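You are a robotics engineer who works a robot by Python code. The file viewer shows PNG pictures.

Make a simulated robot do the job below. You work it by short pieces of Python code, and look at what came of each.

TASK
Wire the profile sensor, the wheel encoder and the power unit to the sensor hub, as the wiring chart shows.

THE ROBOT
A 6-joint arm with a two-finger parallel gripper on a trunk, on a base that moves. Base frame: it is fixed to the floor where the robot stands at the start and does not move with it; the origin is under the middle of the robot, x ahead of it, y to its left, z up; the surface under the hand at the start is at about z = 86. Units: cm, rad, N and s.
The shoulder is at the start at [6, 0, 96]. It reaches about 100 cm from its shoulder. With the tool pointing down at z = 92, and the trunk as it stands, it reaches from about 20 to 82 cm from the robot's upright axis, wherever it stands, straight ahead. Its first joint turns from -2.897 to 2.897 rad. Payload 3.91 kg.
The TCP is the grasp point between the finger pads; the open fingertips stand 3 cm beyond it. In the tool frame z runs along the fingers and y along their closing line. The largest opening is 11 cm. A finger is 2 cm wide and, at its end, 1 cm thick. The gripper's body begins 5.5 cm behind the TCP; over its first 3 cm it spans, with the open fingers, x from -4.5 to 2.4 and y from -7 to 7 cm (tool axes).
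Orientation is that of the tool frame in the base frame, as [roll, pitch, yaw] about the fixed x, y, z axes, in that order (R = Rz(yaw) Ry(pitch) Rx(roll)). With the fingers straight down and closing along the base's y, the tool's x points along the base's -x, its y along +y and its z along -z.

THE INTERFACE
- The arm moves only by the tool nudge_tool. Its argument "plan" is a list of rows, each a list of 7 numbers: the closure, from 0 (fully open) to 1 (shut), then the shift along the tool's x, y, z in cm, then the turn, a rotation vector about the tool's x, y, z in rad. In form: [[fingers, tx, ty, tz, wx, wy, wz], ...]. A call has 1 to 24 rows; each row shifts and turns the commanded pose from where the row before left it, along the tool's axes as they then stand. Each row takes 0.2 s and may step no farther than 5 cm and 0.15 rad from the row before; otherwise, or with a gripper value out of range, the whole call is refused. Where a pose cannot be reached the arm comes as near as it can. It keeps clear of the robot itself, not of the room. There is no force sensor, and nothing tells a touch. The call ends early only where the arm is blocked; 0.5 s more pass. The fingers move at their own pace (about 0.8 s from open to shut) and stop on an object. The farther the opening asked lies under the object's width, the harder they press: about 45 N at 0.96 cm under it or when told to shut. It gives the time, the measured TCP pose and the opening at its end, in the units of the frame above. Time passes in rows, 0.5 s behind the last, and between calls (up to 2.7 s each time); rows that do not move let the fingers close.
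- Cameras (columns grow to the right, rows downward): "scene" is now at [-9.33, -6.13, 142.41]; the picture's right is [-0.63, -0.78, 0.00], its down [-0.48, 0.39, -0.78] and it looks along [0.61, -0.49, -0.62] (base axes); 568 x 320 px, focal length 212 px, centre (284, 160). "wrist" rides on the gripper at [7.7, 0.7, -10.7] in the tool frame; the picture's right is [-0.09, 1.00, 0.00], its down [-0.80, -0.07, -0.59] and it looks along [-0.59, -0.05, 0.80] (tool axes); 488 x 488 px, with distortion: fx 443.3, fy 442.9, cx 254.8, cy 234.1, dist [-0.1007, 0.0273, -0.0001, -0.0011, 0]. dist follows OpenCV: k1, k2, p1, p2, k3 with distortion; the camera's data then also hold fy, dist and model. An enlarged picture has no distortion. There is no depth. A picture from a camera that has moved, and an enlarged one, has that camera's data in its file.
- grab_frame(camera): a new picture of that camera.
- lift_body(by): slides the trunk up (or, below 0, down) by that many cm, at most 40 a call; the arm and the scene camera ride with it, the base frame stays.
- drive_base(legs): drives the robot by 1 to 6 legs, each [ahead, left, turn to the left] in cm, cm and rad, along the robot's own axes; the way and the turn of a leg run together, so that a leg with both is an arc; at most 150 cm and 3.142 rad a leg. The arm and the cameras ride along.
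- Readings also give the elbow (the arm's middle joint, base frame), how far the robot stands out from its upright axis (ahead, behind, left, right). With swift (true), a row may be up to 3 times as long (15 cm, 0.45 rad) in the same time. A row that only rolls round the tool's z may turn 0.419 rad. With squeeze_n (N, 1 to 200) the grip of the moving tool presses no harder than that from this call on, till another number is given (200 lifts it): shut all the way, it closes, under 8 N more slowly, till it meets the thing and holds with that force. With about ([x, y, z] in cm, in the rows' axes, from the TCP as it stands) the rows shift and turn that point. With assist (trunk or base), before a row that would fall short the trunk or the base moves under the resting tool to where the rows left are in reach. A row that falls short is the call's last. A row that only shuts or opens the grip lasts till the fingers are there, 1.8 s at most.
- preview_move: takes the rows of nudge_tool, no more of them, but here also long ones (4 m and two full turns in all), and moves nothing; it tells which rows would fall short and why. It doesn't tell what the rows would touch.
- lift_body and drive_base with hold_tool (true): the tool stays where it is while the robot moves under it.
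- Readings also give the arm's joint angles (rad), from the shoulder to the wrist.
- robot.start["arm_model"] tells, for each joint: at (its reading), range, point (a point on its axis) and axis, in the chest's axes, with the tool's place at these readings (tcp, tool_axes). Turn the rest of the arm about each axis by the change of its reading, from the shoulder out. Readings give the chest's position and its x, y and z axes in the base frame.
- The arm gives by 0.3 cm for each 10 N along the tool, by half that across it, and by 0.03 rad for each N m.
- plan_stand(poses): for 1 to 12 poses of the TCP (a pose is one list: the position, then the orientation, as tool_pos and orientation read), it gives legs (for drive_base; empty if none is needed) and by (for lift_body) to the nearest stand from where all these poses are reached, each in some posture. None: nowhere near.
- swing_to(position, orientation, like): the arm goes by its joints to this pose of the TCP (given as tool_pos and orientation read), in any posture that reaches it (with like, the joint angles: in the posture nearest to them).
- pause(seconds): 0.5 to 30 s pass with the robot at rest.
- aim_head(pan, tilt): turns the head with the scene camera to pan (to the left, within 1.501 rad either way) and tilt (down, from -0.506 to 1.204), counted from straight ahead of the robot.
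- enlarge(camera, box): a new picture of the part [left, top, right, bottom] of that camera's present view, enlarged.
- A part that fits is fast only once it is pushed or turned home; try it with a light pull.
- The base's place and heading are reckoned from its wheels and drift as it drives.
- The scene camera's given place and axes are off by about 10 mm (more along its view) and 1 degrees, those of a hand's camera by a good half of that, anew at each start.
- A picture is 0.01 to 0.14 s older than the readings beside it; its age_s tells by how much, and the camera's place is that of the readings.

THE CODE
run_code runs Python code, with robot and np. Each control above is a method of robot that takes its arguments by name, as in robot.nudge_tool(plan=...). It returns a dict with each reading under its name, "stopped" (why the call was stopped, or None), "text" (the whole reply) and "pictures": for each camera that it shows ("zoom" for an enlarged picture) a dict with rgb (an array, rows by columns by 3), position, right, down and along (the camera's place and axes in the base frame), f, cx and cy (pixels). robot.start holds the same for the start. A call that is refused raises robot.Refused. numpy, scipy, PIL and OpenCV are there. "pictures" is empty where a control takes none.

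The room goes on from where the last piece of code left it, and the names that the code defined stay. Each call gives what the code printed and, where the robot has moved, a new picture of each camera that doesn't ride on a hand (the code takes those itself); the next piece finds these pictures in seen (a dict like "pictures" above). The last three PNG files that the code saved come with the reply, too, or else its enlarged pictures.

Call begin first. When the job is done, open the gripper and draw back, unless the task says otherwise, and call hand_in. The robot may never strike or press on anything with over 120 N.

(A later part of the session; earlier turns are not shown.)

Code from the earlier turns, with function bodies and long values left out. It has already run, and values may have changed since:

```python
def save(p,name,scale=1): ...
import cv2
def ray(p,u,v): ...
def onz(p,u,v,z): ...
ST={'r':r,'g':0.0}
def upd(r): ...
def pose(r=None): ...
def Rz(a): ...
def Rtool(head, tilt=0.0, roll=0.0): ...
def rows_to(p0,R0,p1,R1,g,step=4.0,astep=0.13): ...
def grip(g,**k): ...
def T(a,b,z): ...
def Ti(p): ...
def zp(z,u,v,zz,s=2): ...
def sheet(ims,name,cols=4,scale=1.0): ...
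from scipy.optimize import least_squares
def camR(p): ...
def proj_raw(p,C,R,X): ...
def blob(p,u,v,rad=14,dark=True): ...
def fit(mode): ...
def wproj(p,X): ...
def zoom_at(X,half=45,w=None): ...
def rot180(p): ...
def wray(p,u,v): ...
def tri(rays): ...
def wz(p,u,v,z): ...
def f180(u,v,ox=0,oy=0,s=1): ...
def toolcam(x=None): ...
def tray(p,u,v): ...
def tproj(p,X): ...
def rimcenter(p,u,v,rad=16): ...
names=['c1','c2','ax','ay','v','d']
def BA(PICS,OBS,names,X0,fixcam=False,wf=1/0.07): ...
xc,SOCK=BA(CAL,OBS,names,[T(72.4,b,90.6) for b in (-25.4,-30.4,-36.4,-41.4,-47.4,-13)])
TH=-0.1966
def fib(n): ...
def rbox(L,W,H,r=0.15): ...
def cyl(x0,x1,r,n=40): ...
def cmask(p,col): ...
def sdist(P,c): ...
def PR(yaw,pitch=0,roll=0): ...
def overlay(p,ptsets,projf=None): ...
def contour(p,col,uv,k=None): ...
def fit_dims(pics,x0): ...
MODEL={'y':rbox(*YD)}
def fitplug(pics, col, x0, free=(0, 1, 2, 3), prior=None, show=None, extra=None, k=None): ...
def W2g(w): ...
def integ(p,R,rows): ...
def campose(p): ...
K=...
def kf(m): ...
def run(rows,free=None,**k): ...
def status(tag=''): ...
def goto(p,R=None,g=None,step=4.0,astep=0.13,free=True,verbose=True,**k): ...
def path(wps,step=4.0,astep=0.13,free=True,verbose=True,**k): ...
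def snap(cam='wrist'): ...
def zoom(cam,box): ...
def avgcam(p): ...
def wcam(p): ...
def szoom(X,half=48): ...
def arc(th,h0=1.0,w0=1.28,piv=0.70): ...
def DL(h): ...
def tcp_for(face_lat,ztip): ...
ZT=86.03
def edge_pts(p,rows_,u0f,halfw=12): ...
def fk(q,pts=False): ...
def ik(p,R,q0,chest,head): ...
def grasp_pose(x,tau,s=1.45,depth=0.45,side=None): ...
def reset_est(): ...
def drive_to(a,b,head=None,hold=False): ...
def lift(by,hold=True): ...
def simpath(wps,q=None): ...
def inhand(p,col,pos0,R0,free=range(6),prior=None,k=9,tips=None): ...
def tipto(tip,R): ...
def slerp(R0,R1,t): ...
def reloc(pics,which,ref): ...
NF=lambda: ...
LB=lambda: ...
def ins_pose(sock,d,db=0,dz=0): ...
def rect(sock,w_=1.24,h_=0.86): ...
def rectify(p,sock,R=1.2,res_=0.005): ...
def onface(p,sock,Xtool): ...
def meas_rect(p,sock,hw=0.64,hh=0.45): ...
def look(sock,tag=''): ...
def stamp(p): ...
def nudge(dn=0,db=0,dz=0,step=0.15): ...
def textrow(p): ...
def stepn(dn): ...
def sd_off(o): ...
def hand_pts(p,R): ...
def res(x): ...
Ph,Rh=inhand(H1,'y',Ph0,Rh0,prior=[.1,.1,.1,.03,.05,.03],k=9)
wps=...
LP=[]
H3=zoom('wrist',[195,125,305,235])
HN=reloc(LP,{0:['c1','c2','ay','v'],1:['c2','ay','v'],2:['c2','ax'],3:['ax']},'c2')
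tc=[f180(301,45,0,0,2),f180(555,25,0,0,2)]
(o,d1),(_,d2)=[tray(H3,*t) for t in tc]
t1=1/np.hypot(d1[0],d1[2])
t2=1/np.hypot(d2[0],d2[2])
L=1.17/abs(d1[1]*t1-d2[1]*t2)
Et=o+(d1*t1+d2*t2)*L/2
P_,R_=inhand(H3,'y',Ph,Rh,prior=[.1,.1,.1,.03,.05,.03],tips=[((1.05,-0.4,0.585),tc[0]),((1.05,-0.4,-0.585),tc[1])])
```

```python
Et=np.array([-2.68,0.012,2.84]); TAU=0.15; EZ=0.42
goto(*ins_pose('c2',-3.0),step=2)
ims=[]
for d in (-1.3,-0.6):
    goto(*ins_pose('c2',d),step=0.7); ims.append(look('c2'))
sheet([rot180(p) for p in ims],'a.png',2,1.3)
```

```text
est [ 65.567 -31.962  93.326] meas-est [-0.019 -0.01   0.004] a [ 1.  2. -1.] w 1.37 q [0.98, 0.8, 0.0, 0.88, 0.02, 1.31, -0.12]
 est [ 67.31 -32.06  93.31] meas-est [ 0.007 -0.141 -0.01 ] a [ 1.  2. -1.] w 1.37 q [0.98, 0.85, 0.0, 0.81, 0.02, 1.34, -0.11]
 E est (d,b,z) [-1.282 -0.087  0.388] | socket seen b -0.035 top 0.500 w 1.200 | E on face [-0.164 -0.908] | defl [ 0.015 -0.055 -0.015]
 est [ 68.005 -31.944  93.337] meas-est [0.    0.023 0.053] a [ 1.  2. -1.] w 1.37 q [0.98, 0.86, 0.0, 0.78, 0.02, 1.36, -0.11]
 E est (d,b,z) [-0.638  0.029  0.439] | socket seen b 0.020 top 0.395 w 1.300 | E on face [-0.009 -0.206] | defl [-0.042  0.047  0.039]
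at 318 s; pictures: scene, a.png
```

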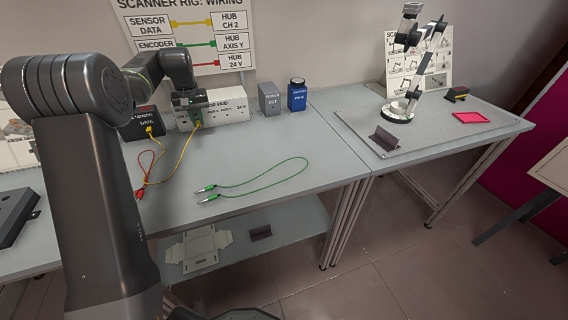

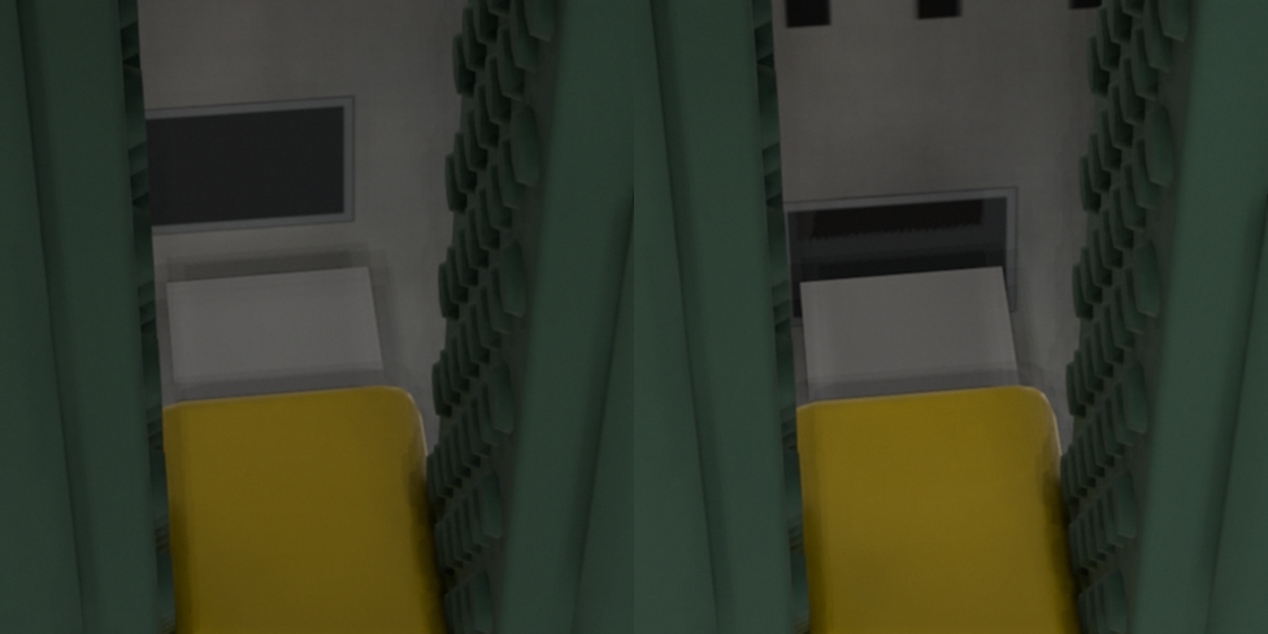

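```python
ims=[]
nudge(0.3,-0.005,-0.06); ims.append(look('c2'))
for i in range(3):
    nudge(0.17); ims.append(look('c2'))
    if Ti(ims[-1]['defl'])[0]<-0.3: break
sheet([np.clip(rot180(p)*1.6,0,255).astype(np.uint8) for p in ims],'a.png',2,1.2)
```

```text
E est (d,b,z) [-0.337  0.025  0.381] | socket seen b -0.065 top 0.405 w 1.310 | E on face [0.004 0.04 ] | defl [-0.006  0.129  0.103]
 E est (d,b,z) [-0.168  0.024  0.38 ] | socket seen b -0.060 top 0.450 w 1.300 | E on face [0.014 0.211] | defl [-0.057  0.086  0.047]
 E est (d,b,z) [0.002 0.027 0.379] | socket seen b 0.022 top 0.450 w 1.295 | E on face [0.027 0.381] | defl [-0.136 -0.018  0.088]
 E est (d,b,z) [0.168 0.027 0.375] | socket seen b 0.015 top 0.535 w 1.290 | E on face [0.037 0.545] | defl [-0.14   0.002  0.129]
at 322 s; pictures: scene, a.png
```

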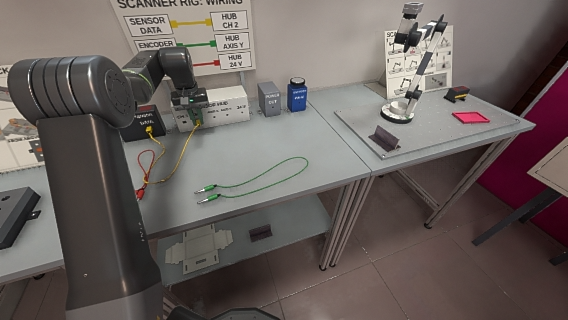

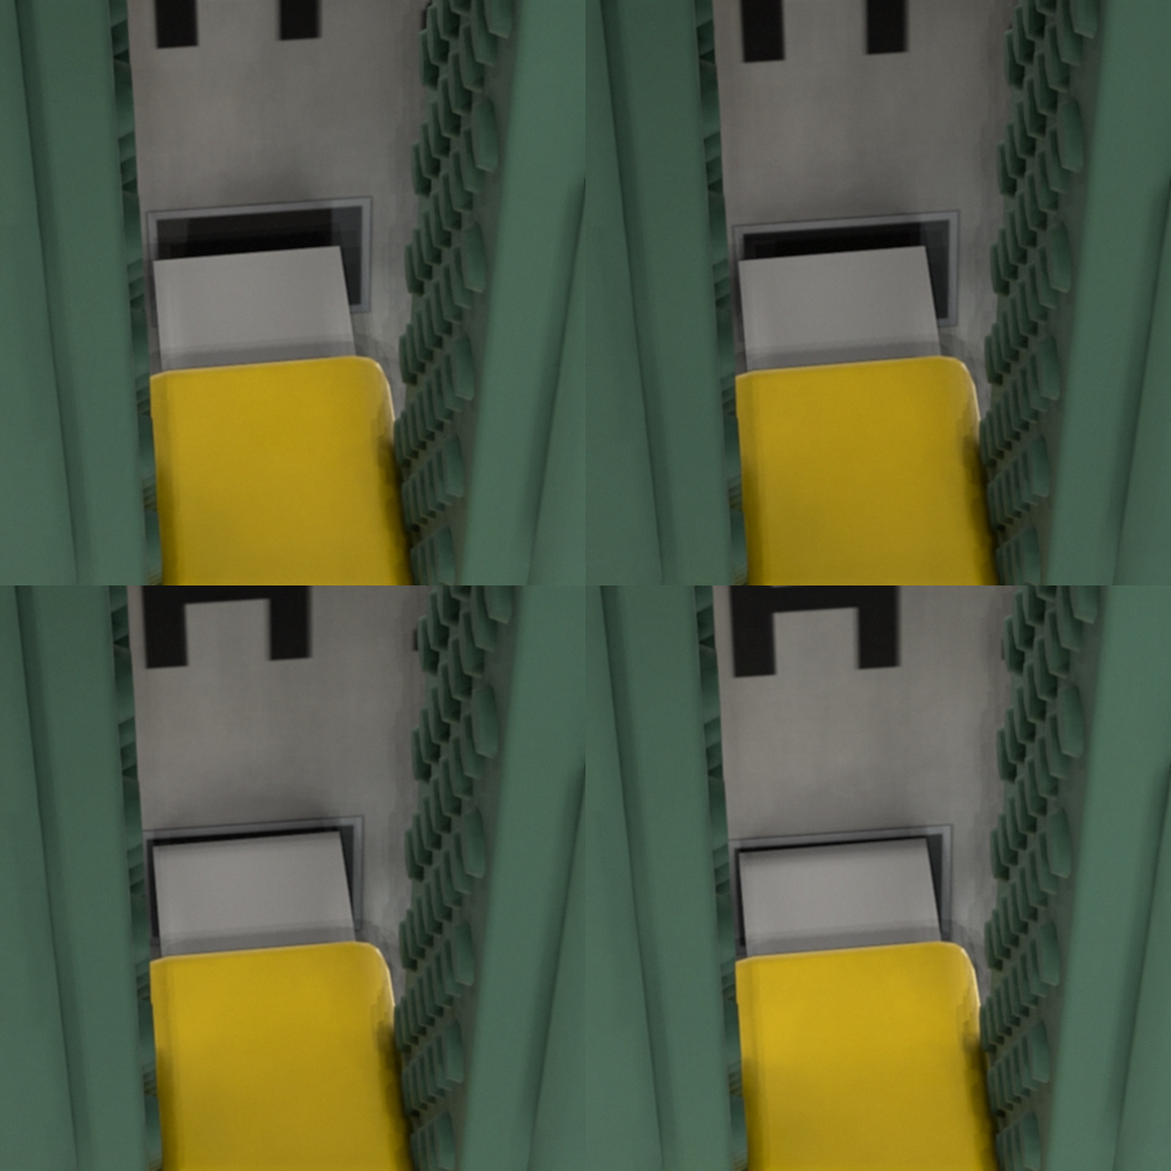

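```python
TR=dict(c=(232,255),sg=-1)
def textrow(p):
    G=TR['sg']*rot180(p).astype(float).mean(2)[:215,TR['c'][0]:TR['c'][1]].mean(1); d=np.gradient(cv2.GaussianBlur(G[:,None],(0,0),1.2)[:,0]); k=np.argmin(d[5:-2])+5
    return k+0.5*(d[k-1]-d[k+1])/(d[k-1]-2*d[k]+d[k+1])
print([round(textrow(p),1) for p in ims])
ims=[]
for i in range(9):
    w=stepn(0.2); ims.append(w)
    if Ti(w['defl'])[0]<-0.6: break
sheet([np.clip(rot180(p)*1.6,0,255).astype(np.uint8) for p in ims],'a.png',3,1.0)
```

```text
[np.float64(207.4), np.float64(207.5), np.float64(60.9), np.float64(68.3)]
cmd a 68.98 row 85.2 defl [-0.224 -0.027  0.119] rot [ 0.  7. -2.]
cmd a 69.18 row 107.6 defl [-0.092  0.017  0.097] rot [ 0.  9. -1.]
cmd a 69.38 row 113.2 defl [-0.383 -0.072  0.059] rot [ 1. 12. -4.]
cmd a 69.58 row 124.5 defl [-0.431 -0.012  0.071] rot [ 0. 14. -3.]
cmd a 69.78 row 134.2 defl [-0.496  0.114  0.1  ] rot [ 1. 18. -4.]
cmd a 69.98 row 155.9 defl [-0.396 -0.024  0.133] rot [ 1. 17. -2.]
cmd a 70.18 row 175.2 defl [-0.477 -0.048  0.052] rot [ 1. 19. -4.]
cmd a 70.38 row 176.3 defl [-0.711 -0.077  0.059] rot [ 2. 23. -3.]
at 327 s; pictures: scene, a.png
```

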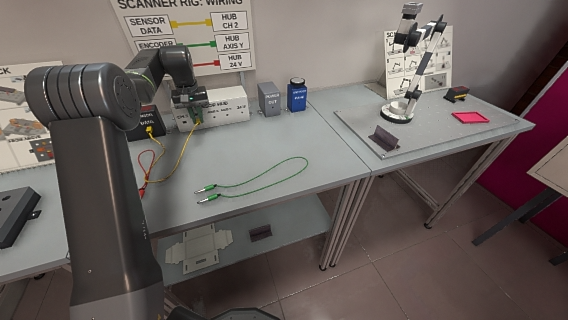

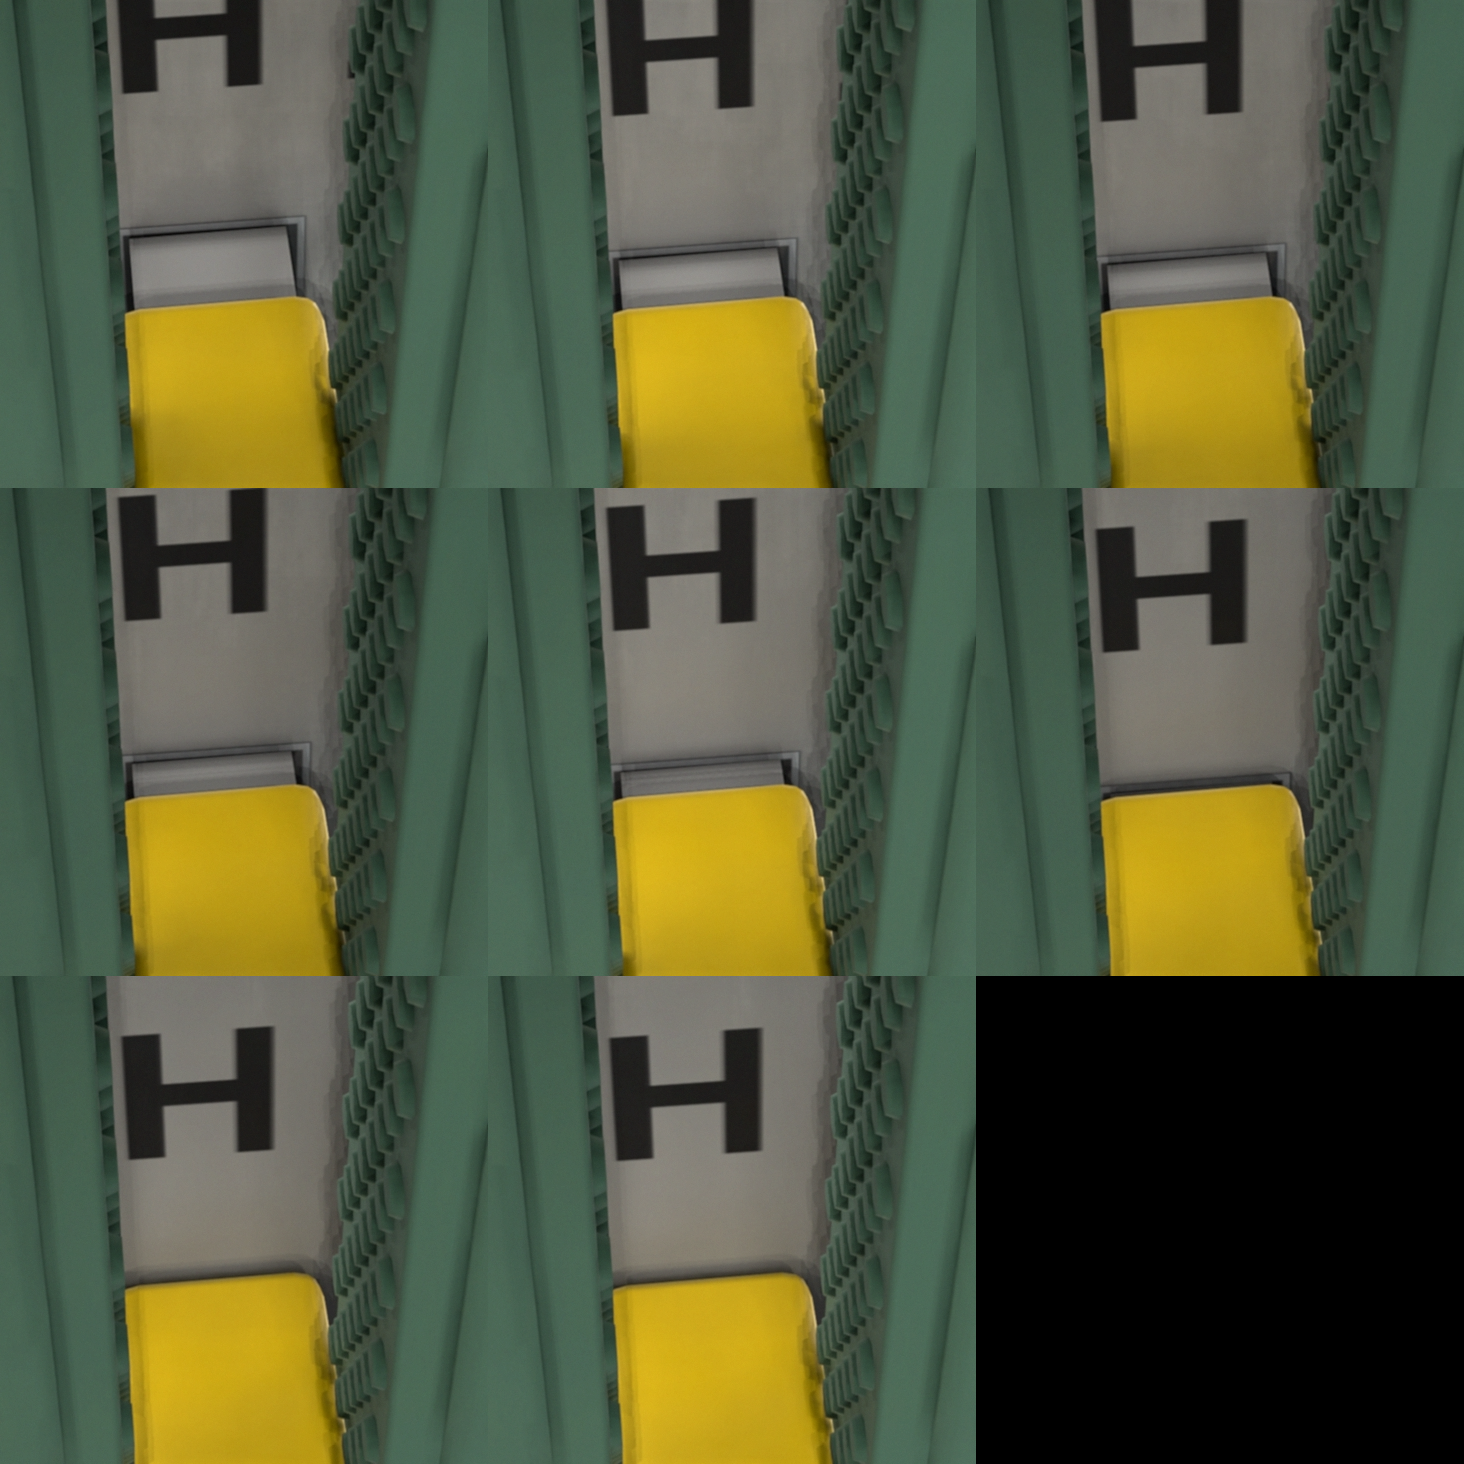

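```python
for dn in (-0.45,-0.25,-0.15): w=stepn(dn)
stepn(0.6); stepn(-0.42)
grip(W2g(3.2)); run([[ST['g'],0,0,0,0,0,0]]*2)
wa=zoom('wrist',[175,120,325,270])
goto(K['p']-4*K['R'][:,2],step=1.0,free=True)
goto(T(64,-36,97),Rtool(TH+0.6,0.2),g=0.0); wb=zoom_at(SOCK['c2']-1.3*NF(),60)
goto(T(45,-45,101),Rtool(TH+1.0,0.0))
sheet([np.clip(rot180(p)*1.4,0,255).astype(np.uint8) for p in (wa,wb)],'a.png',2,1.3); save(szoom(T(52,-20,87),90),'b.png',2)
```

```text
cmd a 69.93 row 174.0 defl [-0.285  0.035  0.052] rot [-0. 12. -3.]
cmd a 69.68 row 172.0 defl [-0.036 -0.009  0.014] rot [-1.  5. -4.]
cmd a 69.53 row 171.0 defl [ 0.075  0.015 -0.046] rot [-2.  2. -4.]
cmd a 70.13 row 173.6 defl [-0.488 -0.017  0.054] rot [-0. 13. -3.]
cmd a 69.71 row 171.9 defl [-0.045 -0.033  0.062] rot [-2.  4. -5.]
width 3.16
 est [ 69.053 -31.973  97.374] meas-est [-0.051 -0.035  0.106] a [-1.  3.  3.] w 3.16 q [0.98, 0.88, 0.0, 0.64, 0.01, 1.48, -0.11]
 est [ 63.95  -35.92   96.993] meas-est [-0.017  0.027 -0.003] a [-1. -1.  5.] w 10.96 q [1.09, 0.78, 0.0, 0.81, 0.15, 1.42, -0.84]
 est [ 45.002 -45.095 100.971] meas-est [ 0.001 -0.034 -0.011] a [ 3.  2. -3.] w 10.96 q [1.29, 0.49, 0.0, 1.17, 0.0, 1.48, -1.42]
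at 337 s; pictures: scene, a.png, b.png
```

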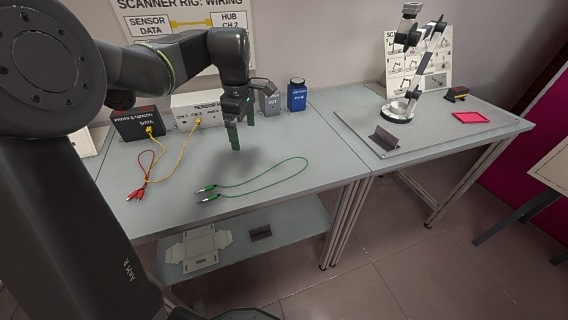

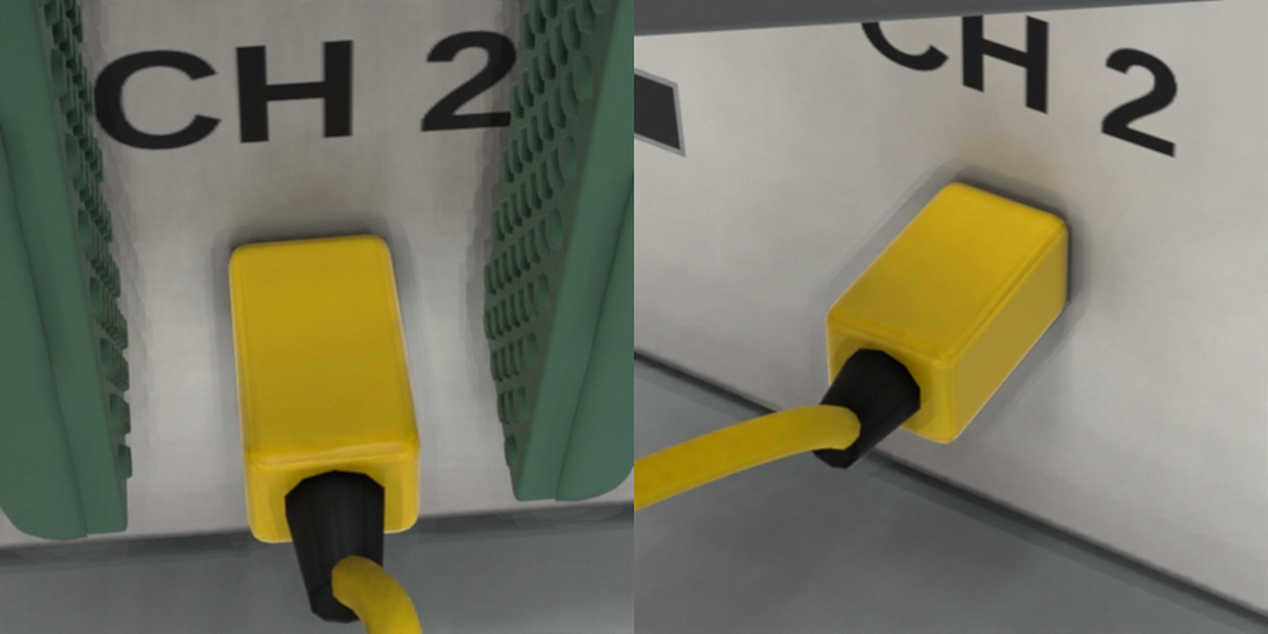

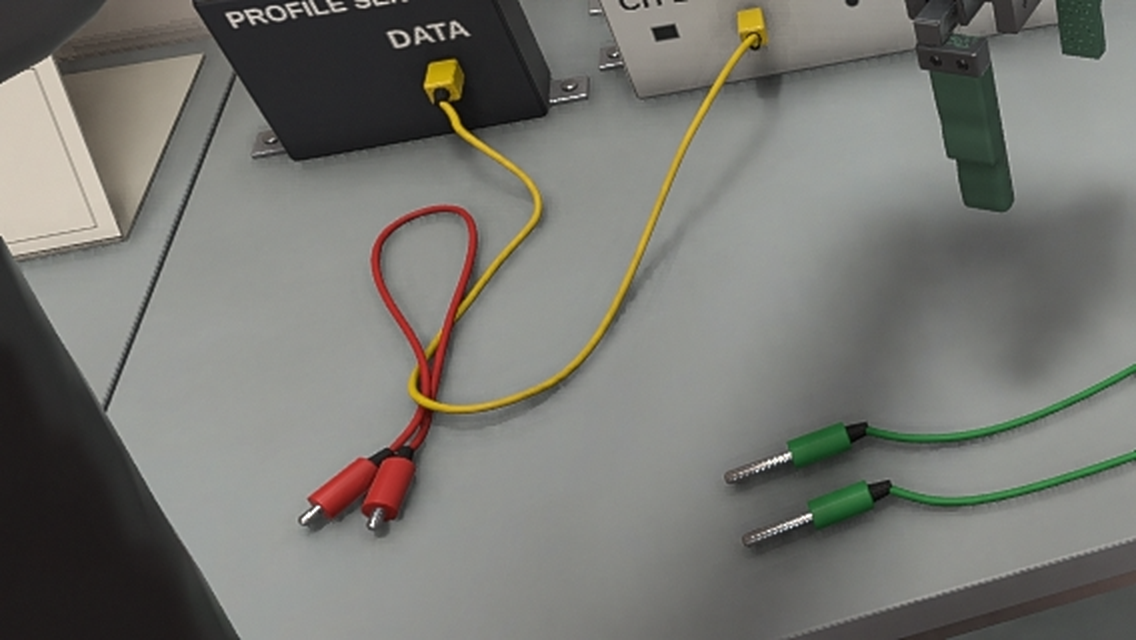

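```python
goto(T(45,-35,104),Rtool(TH,0.2))
drive_to(-2.7,-52)
upd(robot.aim_head(pan=-1.0,tilt=0.7))
SOCK['p']=T(71.7,-60.5,90.5); SOCK['e']=T(71.7,-72.5,90.5)
LP=[]
for a,b,z,hh,t in [(58,-53,97,0,0.35),(63,-48,94,0,0.4),(63,-55,93,0,0.45),(63,-66,93,0,0.45),(57,-66,96,0,0.4),(65,-70,92,0,0.4),(62,-62,95,-0.4,0.35),(62,-70,95,0.4,0.35),(62,-44,94,0,0.4)]:
    goto(*tipto(T(a,b,z),Rtool(TH+hh,t))); LP.append(snap())
sheet([overlay(p,[SOCK[n][None] for n in ('ax','ay','v','p','e')])[170:420] for p in LP],'a.png',3,1.0)
```

```text
est [ 44.993 -34.989 103.985] meas-est [-0.002  0.003 -0.005] a [ 2. -3. -0.] w 10.96 q [1.11, 0.28, 0.0, 1.36, 0.05, 1.3, -0.26]
base [ -2.925 -52.482   0.   ] 0.676 stopped None
 est [ 45.242 -64.352 104.04 ] meas-est [0. 0. 0.] a [0. 0. 0.] w 10.96 q [1.11, 0.28, 0.0, 1.36, 0.05, 1.3, -0.26]
 est [ 56.82  -52.993  99.935] meas-est [-0.045  0.002  0.035] a [4. 3. 0.] w 10.96 q [0.84, 0.44, 0.0, 1.31, -0.01, 1.04, 0.03]
 est [ 61.772 -47.98   96.761] meas-est [-0.043  0.014 -0.001] a [-4. -0. -1.] w 10.96 q [0.75, 0.55, 0.0, 1.26, -0.07, 0.93, 0.15]
 est [ 61.689 -54.95   95.624] meas-est [-0.005  0.041 -0.064] a [-3. -3.  3.] w 10.96 q [0.88, 0.55, 0.0, 1.29, 0.01, 0.84, -0.03]
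 est [ 61.685 -66.094  95.61 ] meas-est [-0.006 -0.052 -0.05 ] a [-2. -3.  3.] w 10.96 q [1.09, 0.61, 0.0, 1.18, 0.12, 0.91, -0.28]
 est [ 55.933 -66.026  98.799] meas-est [ 0.088 -0.023  0.031] a [ 0. -3.  4.] w 10.96 q [1.11, 0.48, 0.0, 1.28, 0.12, 1.0, -0.3]
 est [ 63.875 -69.967  94.822] meas-est [0.029 0.022 0.038] a [ 0. -2.  4.] w 10.96 q [1.14, 0.7, 0.0, 1.03, 0.13, 1.02, -0.33]
 est [ 61.008 -61.654  97.812] meas-est [-0.016 -0.02  -0.002] a [-2. -1. -1.] w 10.96 q [0.95, 0.58, 0.0, 1.18, -0.13, 1.04, 0.36]
 est [ 61.027 -70.405  97.797] meas-est [-0.009 -0.002 -0.007] a [ 0. -6.  0.] w 10.96 q [1.2, 0.68, 0.0, 0.96, 0.25, 1.24, -0.79]
 est [ 60.807 -44.046  96.739] meas-est [-0.009 -0.017 -0.009] a [-2.  3.  5.] w 10.96 q [0.67, 0.53, 0.0, 1.29, -0.09, 0.92, 0.23]
at 356 s; pictures: scene, a.png
```

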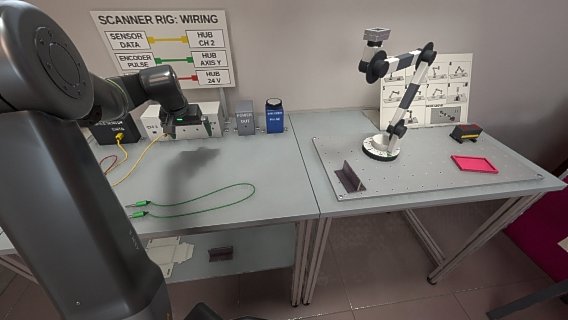

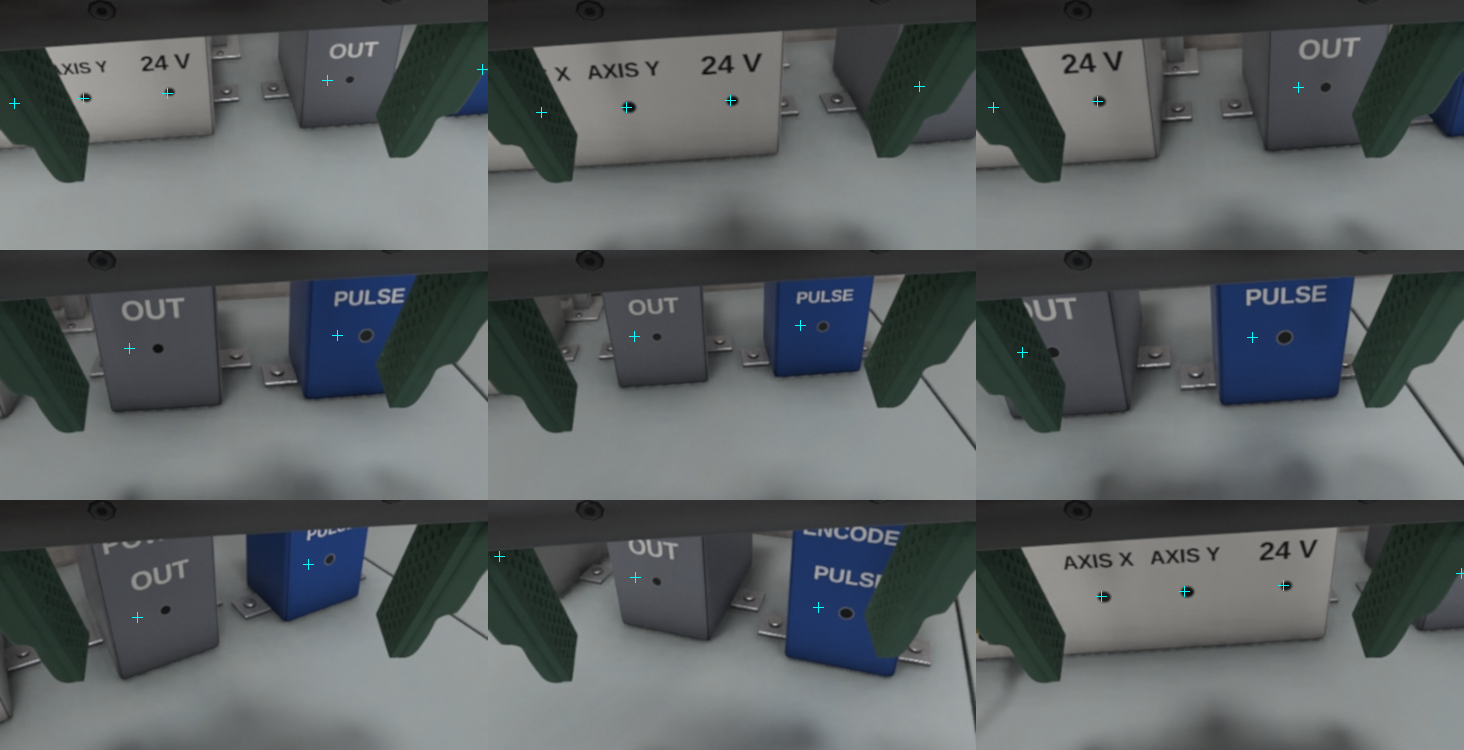

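```python
def blob2(p,u,v,rad=12):
    q=dict(p); I=p['rgb']; q['rgb']=np.repeat(I.max(2)[...,None],3,2); return blob(q,u,v,rad)
man={0:dict(ay=(86,98),v=(169,92),p=(350,79)),1:dict(ay=(629,107),v=(732,100)),2:dict(v=(1099,101),p=(1325,87)),3:dict(p=(158,348),e=(366,335)),4:dict(p=(657,337),e=(823,326)),5:dict(e=(1285,337)),6:dict(p=(165,610),e=(329,559)),7:dict(p=(656,581),e=(846,613)),8:dict(ax=(1104,596),ay=(1187,591),v=(1286,586))}
O2=[]
for i,d in man.items():
    for n,(u,v) in d.items():
        u0,v0=487-(u-488*(i%3)),487-(v-250*(i//3)+170); c_=blob2(LP[i],u0,v0); O2.append((i,n,c_))
        if np.hypot(c_[0]-u0,c_[1]-v0)>1.5: print('far',i,n,c_,u0,v0)
nm=['ax','ay','v','p','e']
_,S2=BA(LP,O2,nm,[SOCK[n] for n in nm],fixcam=True)
d=S2['e']-S2['ax']; HN=np.arctan2(d[1],d[0])+np.pi/2; print(HN-TH)
SOCK.update(S2)
goto(T(48,-40,100),Rtool(TH+0.9,0.15))
GP=[]
for a,b,z,hh,t in [(38,-33,96,1.6,0.2),(41,-29,94,1.6,0.0),(39,-31,94,0.2,0.0),(40,-31,93.5,0.9,0.1)]:
    goto(T(a,b,z),Rtool(TH+hh,t)); GP.append(zoom_at(T(38,-31,86.8),115))
sheet([rot180(p) for p in GP],'a.png',2,1.3)
```

```text
code13:36: RuntimeWarning: invalid value encountered in sqrt
  sd=np.sqrt(np.diag(np.linalg.inv(s.jac.T@s.jac)))
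obs rms(sig) 0.17607838092834452 pose rms 0.3667438398798611 xc [0.0318, 0.3554, -0.8399, -0.0044, 0.0071, -0.0031] [0.005, 0.005, 0.005, 0.0001, 0.0001, 0.0001]
ax [102810.381  23351.708 -62850.005] [nan nan nan]
ay [ 71.68  -43.099  90.471] [0.14  0.026 0.087]
v [ 71.655 -49.105  90.462] [0.105 0.029 0.068]
p [ 71.57  -62.121  90.475] [0.057 0.024 0.041]
e [ 71.5   -74.129  90.473] [0.06  0.044 0.046]
-1.3466155833451303
 est [ 48.086 -39.911 100.081] meas-est [0.031 0.032 0.029] a [-1. -3.  1.] w 10.96 q [0.61, 0.35, 0.0, 1.38, 0.09, 1.29, -0.66]
 est [ 38.113 -33.072  95.924] meas-est [ 0.036 -0.023 -0.024] a [ 1.  4. -4.] w 10.96 q [0.43, 0.24, 0.0, 1.63, 0.2, 1.2, -1.22]
 est [ 40.979 -28.879  94.006] meas-est [-0.015  0.086  0.004] a [-1.  1. -2.] w 10.96 q [0.28, 0.38, 0.0, 1.54, 0.0, 1.23, -1.01]
 est [ 38.984 -31.122  94.   ] meas-est [-0.006 -0.045 -0.   ] a [-2. -0. -3.] w 10.96 q [0.3, 0.32, 0.0, 1.61, -0.0, 1.21, 0.38]
 est [ 39.966 -30.952  93.57 ] meas-est [-0.015  0.02   0.03 ] a [-0. -2. -3.] w 10.96 q [0.32, 0.3, 0.0, 1.64, 0.04, 1.1, -0.37]
at 366 s; pictures: scene, a.png
```

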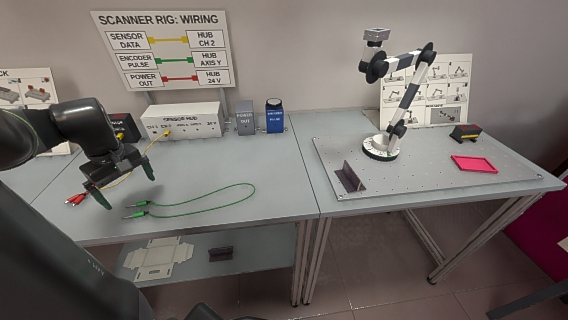

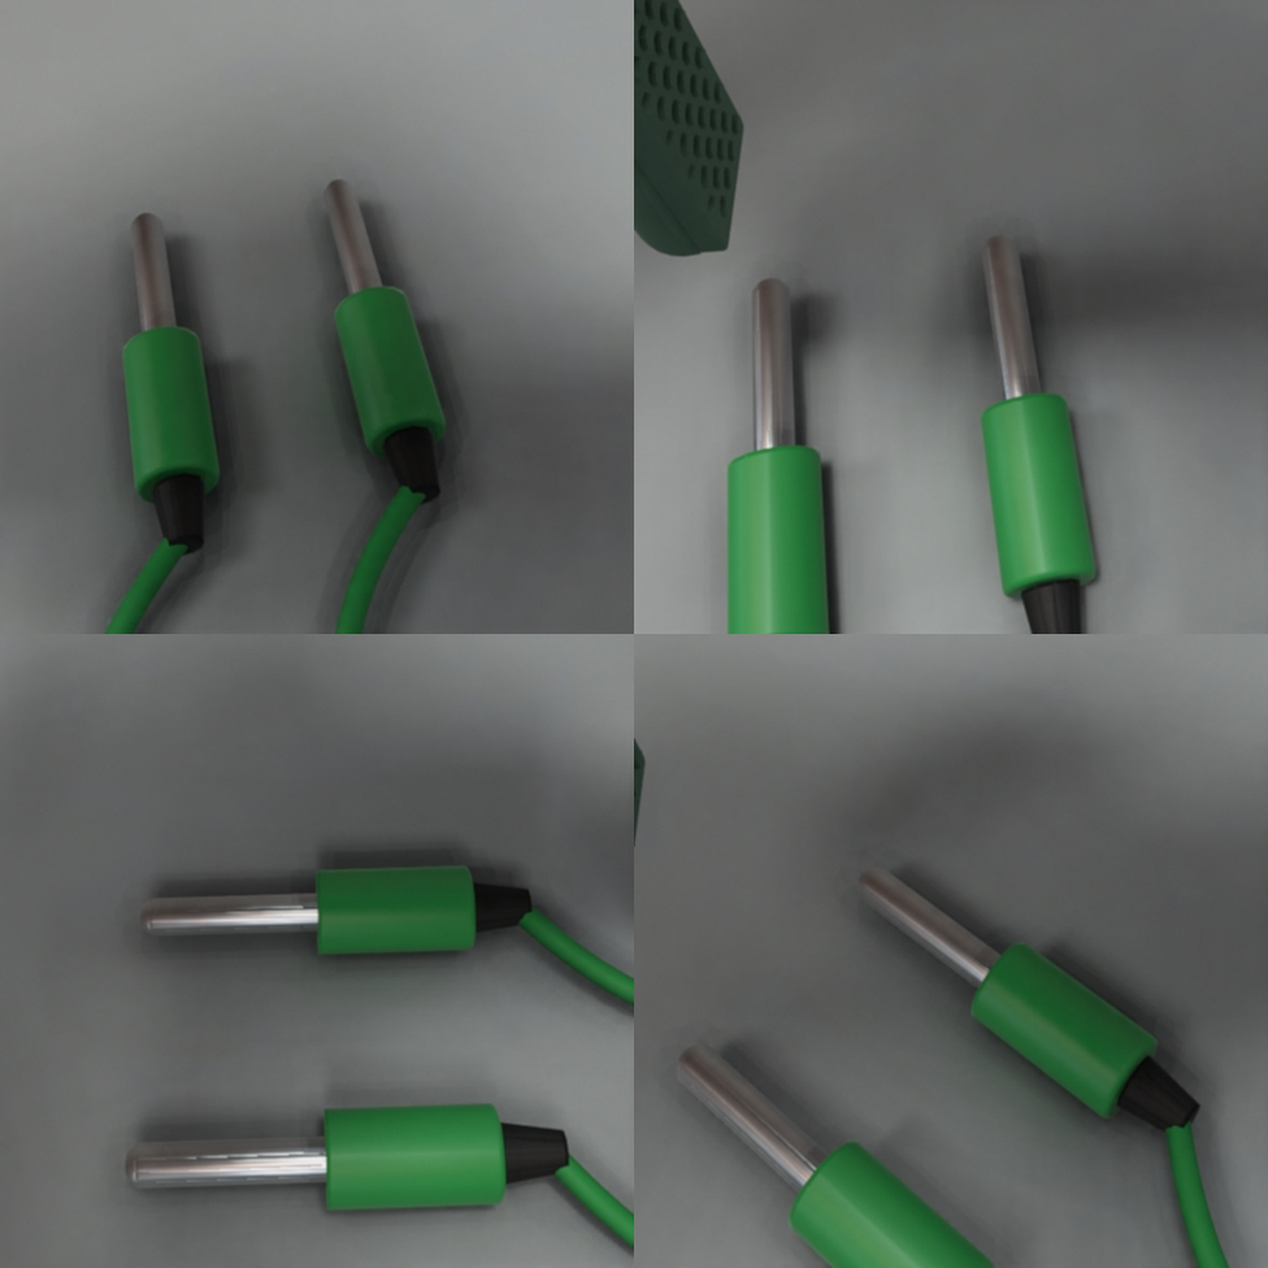

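```python
d=S2['e']-S2['ay']; HN=np.arctan2(d[1],d[0])+np.pi/2; print(HN-TH)
SOCK['ax']=SOCK['ay']+6*LB()
def rcyl(L,r,e=0.07,n=48):
    t=np.linspace(0,2*np.pi,n,endpoint=False); P=[]
    for a_ in np.linspace(0,np.pi/2,3):
        for x0,sg in ((-e,1),(-L+e,-1)):
            rr=r-e+e*np.cos(a_); P.append(np.stack([np.full(n,x0+sg*e*np.sin(a_)),rr*np.cos(t),rr*np.sin(t)],1))
    return np.concatenate(P)
def pin(L,r,e=0.2): return rcyl(L,r,e)+[L,0,0]
def fitround(pics,col,x0,dims,pinpts=None,fixdims=False,show=None,k=9):
    # x: front centre, yaw, pitch ; dims: L,r,pinL,pinr
    cs=[contour(p,col,wproj(p,x0[:3]+PR(x0[3])@[-dims[0]/2,0,0])[0],k) for p in pics]; cams=[wcam(p) for p in pics]
    def res(x):
        Rp=PR(x[3],x[4]); dm=dims if fixdims else x[5:9]; X=x[:3]+rcyl(dm[0],dm[1])@Rp.T; Y=x[:3]+pin(dm[2],dm[3])@Rp.T; out=[]
        for i,(p,cm,c_) in enumerate(zip(pics,cams,cs)):
            C=cm[0]+x[9+3*i:12+3*i]; sc=1800/p['f']
            out.append(sdist(proj_raw(p,C,cm[1],X),c_)*np.sqrt(30/len(c_))*sc)
            if pinpts and pinpts[i] is not None: out.append((sdist(proj_raw(p,C,cm[1],Y),np.array(pinpts[i]))-0.5)*sc)
        out+=[x[9:]/0.03,(x[5:9]-dims)/0.2,[x[4]/0.05]]; return np.concatenate(out)
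    s=least_squares(res,np.r_[x0[:4],0,dims,np.zeros(3*len(pics))],loss='soft_l1',f_scale=5); s=least_squares(res,s.x,loss='soft_l1',f_scale=1.5); x=s.x
    print('front',Ti(x[:3]),'yaw',round(x[3]-TH,3),'pitch',round(x[4],3),'dims',x[5:9],'med',round(np.median(np.abs(s.fun)),2))
    if show:
        Rp=PR(x[3],x[4]); dm=x[5:9]; sheet([overlay(p,[x[:3]+rcyl(dm[0],dm[1])@Rp.T,x[:3]+pin(dm[2],dm[3])@Rp.T]) for p in pics],show,2,1.3)
    return x[:5],x[5:9]
offs=[(0,0),(634.4,0),(0,634.4),(634.4,634.4)]
PP=[[(324,200),(336,180),(352,195),(350,285),(381,280)],[(982,260),(999,235),(1018,255),(1002,390),(1040,385)],[(141,917),(165,899),(165,935),(305,894),(305,932)],[(863,873),(890,872),(866,897),(992,952),(972,982)]]
pp=[[f180(u,v,*o,1.3) for u,v in P] for P,o in zip(PP,offs)]
c0=wz(GP[2],*f180(318,912,0,634.4,1.3),ZT+0.72); print(Ti(c0))
g1,GD=fitround(GP,'g',np.r_[c0,TH+1.73],np.array([2.6,0.72,3.0,0.32]),pp,show='a.png')
```

```text
-0.005813445295468234
[ 38.967 -30.929  86.75 ]
front [ 39.016 -30.92   86.701] yaw 1.719 pitch -0.015 dims [2.546 0.673 2.95  0.298] med 0.33
at 366 s; pictures: a.png
```

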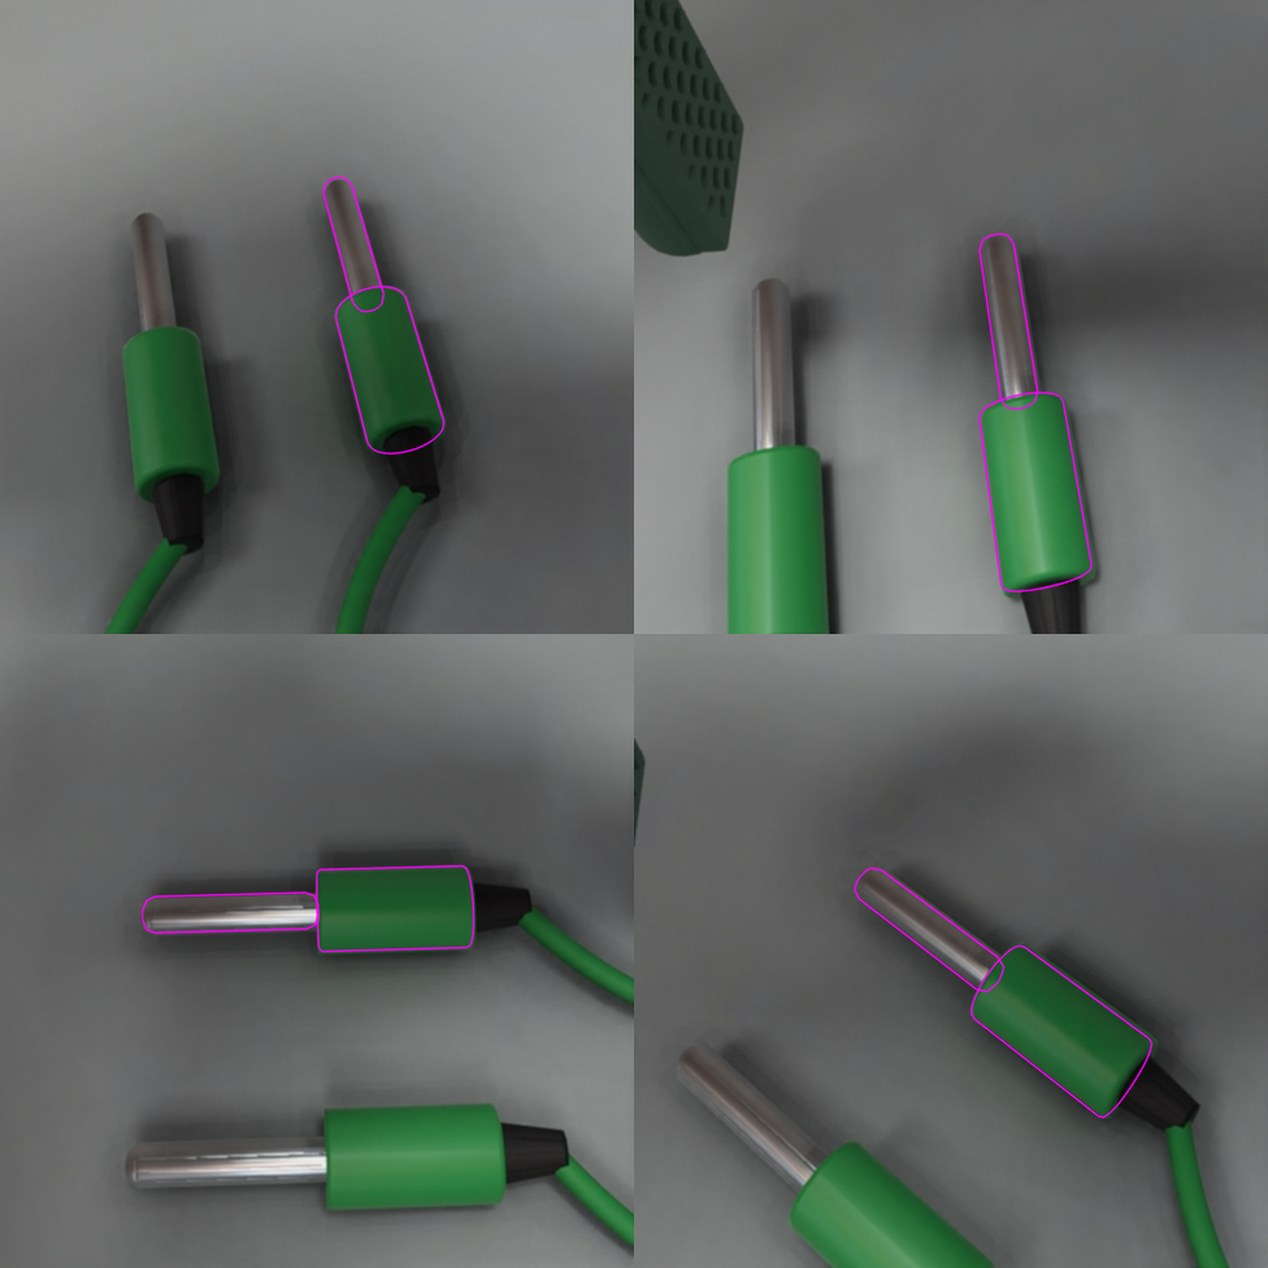

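```python
ZT=86.0
GD=np.array([2.58,0.685,2.98,0.31]); MODEL['g']=rcyl(GD[0],GD[1])
def pick_round(x,dims,tau=0.22,s=1.45,op=3.0):
    h=x[3]; D,Lf=DL(h); R=Rtool(h,tau); tip=x[:3]-s*D; tip[2]=ZT+np.sin(tau)+0.16
    goto(*tipto(tip-3.0*R[:,2],R),g=W2g(op))
    goto(*tipto(tip,R),step=0.8)
    w=zoom('wrist',[165,100,335,270]); return w
def hand_from(x):
    Rr=pose()[1]; return Rr.T@(x[:3]-K['p']),Rr.T@PR(x[3],0)
w=pick_round(g1,GD)
gx=fitplug([w],'g',np.r_[g1[:2],ZT+0.7,g1[3],0,0],free=(0,1,3),k=15)
Rp=PR(gx[3]); sheet([overlay(w,[gx[:3]+MODEL['g']@Rp.T,gx[:3]+pin(GD[2],GD[3])@Rp.T])],'a.png',1,1.6)
print(hand_from(gx))
```

```text
est [ 39.345 -33.708  92.143] meas-est [-0.029 -0.021 -0.033] a [1. 1. 3.] w 2.96 q [0.47, 0.32, 0.0, 1.65, 0.24, 1.13, -1.42]
 est [ 39.384 -32.947  89.332] meas-est [0.06  0.058 0.028] a [-3.  1.  0.] w 2.96 q [0.45, 0.36, 0.0, 1.68, 0.24, 1.05, -1.42]
plug front [ 38.986 -30.904  86.7  ] yaw 1.721 pitch 0.0 roll 0.0 med 1.31
(array([-1.459,  0.076,  3.005]), array([[-0.977,  0.002, -0.215],
       [ 0.002,  1.   ,  0.002],
       [ 0.215,  0.001, -0.977]]))
at 369 s; pictures: scene, a.png
```

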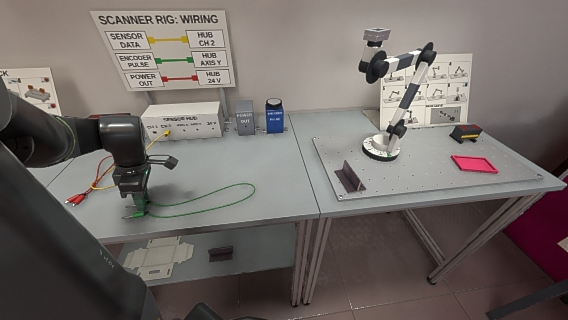

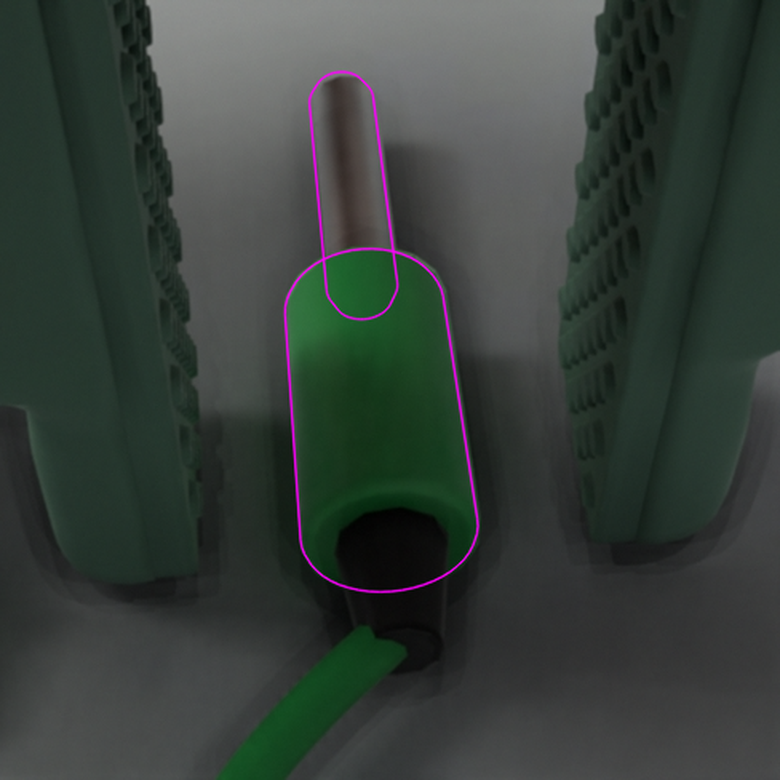

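```python
def close_round(gx,dims,col):
    Ph,Rh=hand_from(gx); Ph[1]=0
    grip(1.0,squeeze_n=10); run([[1,0,0,0,0,0,0]]*2); grip(1.0,squeeze_n=200); run([[1,0,0,0,0,0,0]]*2)
    w0=zoom('wrist',[175,120,335,280]); goto(K['p']+[0,0,4],step=1.5); w1=zoom('wrist',[175,120,335,280])
    sheet([overlay(p,[Ph+MODEL[col]@Rh.T,Ph+pin(dims[2],dims[3])@Rh.T],tproj) for p in (w0,w1)],'a.png',2,1.5)
    return Ph,Rh
Ph,Rh=close_round(gx,GD,'g')
path([tipto(T(47,-38,93),Rtool(TH+1.2,0.22)),tipto(T(55,-50,93),Rtool(TH+0.7,0.22))],step=2.5,astep=0.1)
save(szoom(T(46,-52,87),95),'b.png',2)
```

```text
width 1.33
width 1.23
 est [ 39.407 -32.979  93.32 ] meas-est [ 0.056 -0.059 -0.   ] a [-2.  3.  2.] w 1.23 q [0.45, 0.31, 0.0, 1.62, 0.23, 1.17, -1.39]
 est [ 54.497 -50.521  96.031] meas-est [-0.001 -0.038  0.039] a [ 4. -2. -2.] w 1.23 q [0.85, 0.49, 0.0, 1.3, 0.16, 1.18, -0.74]
at 376 s; pictures: scene, a.png, b.png
```

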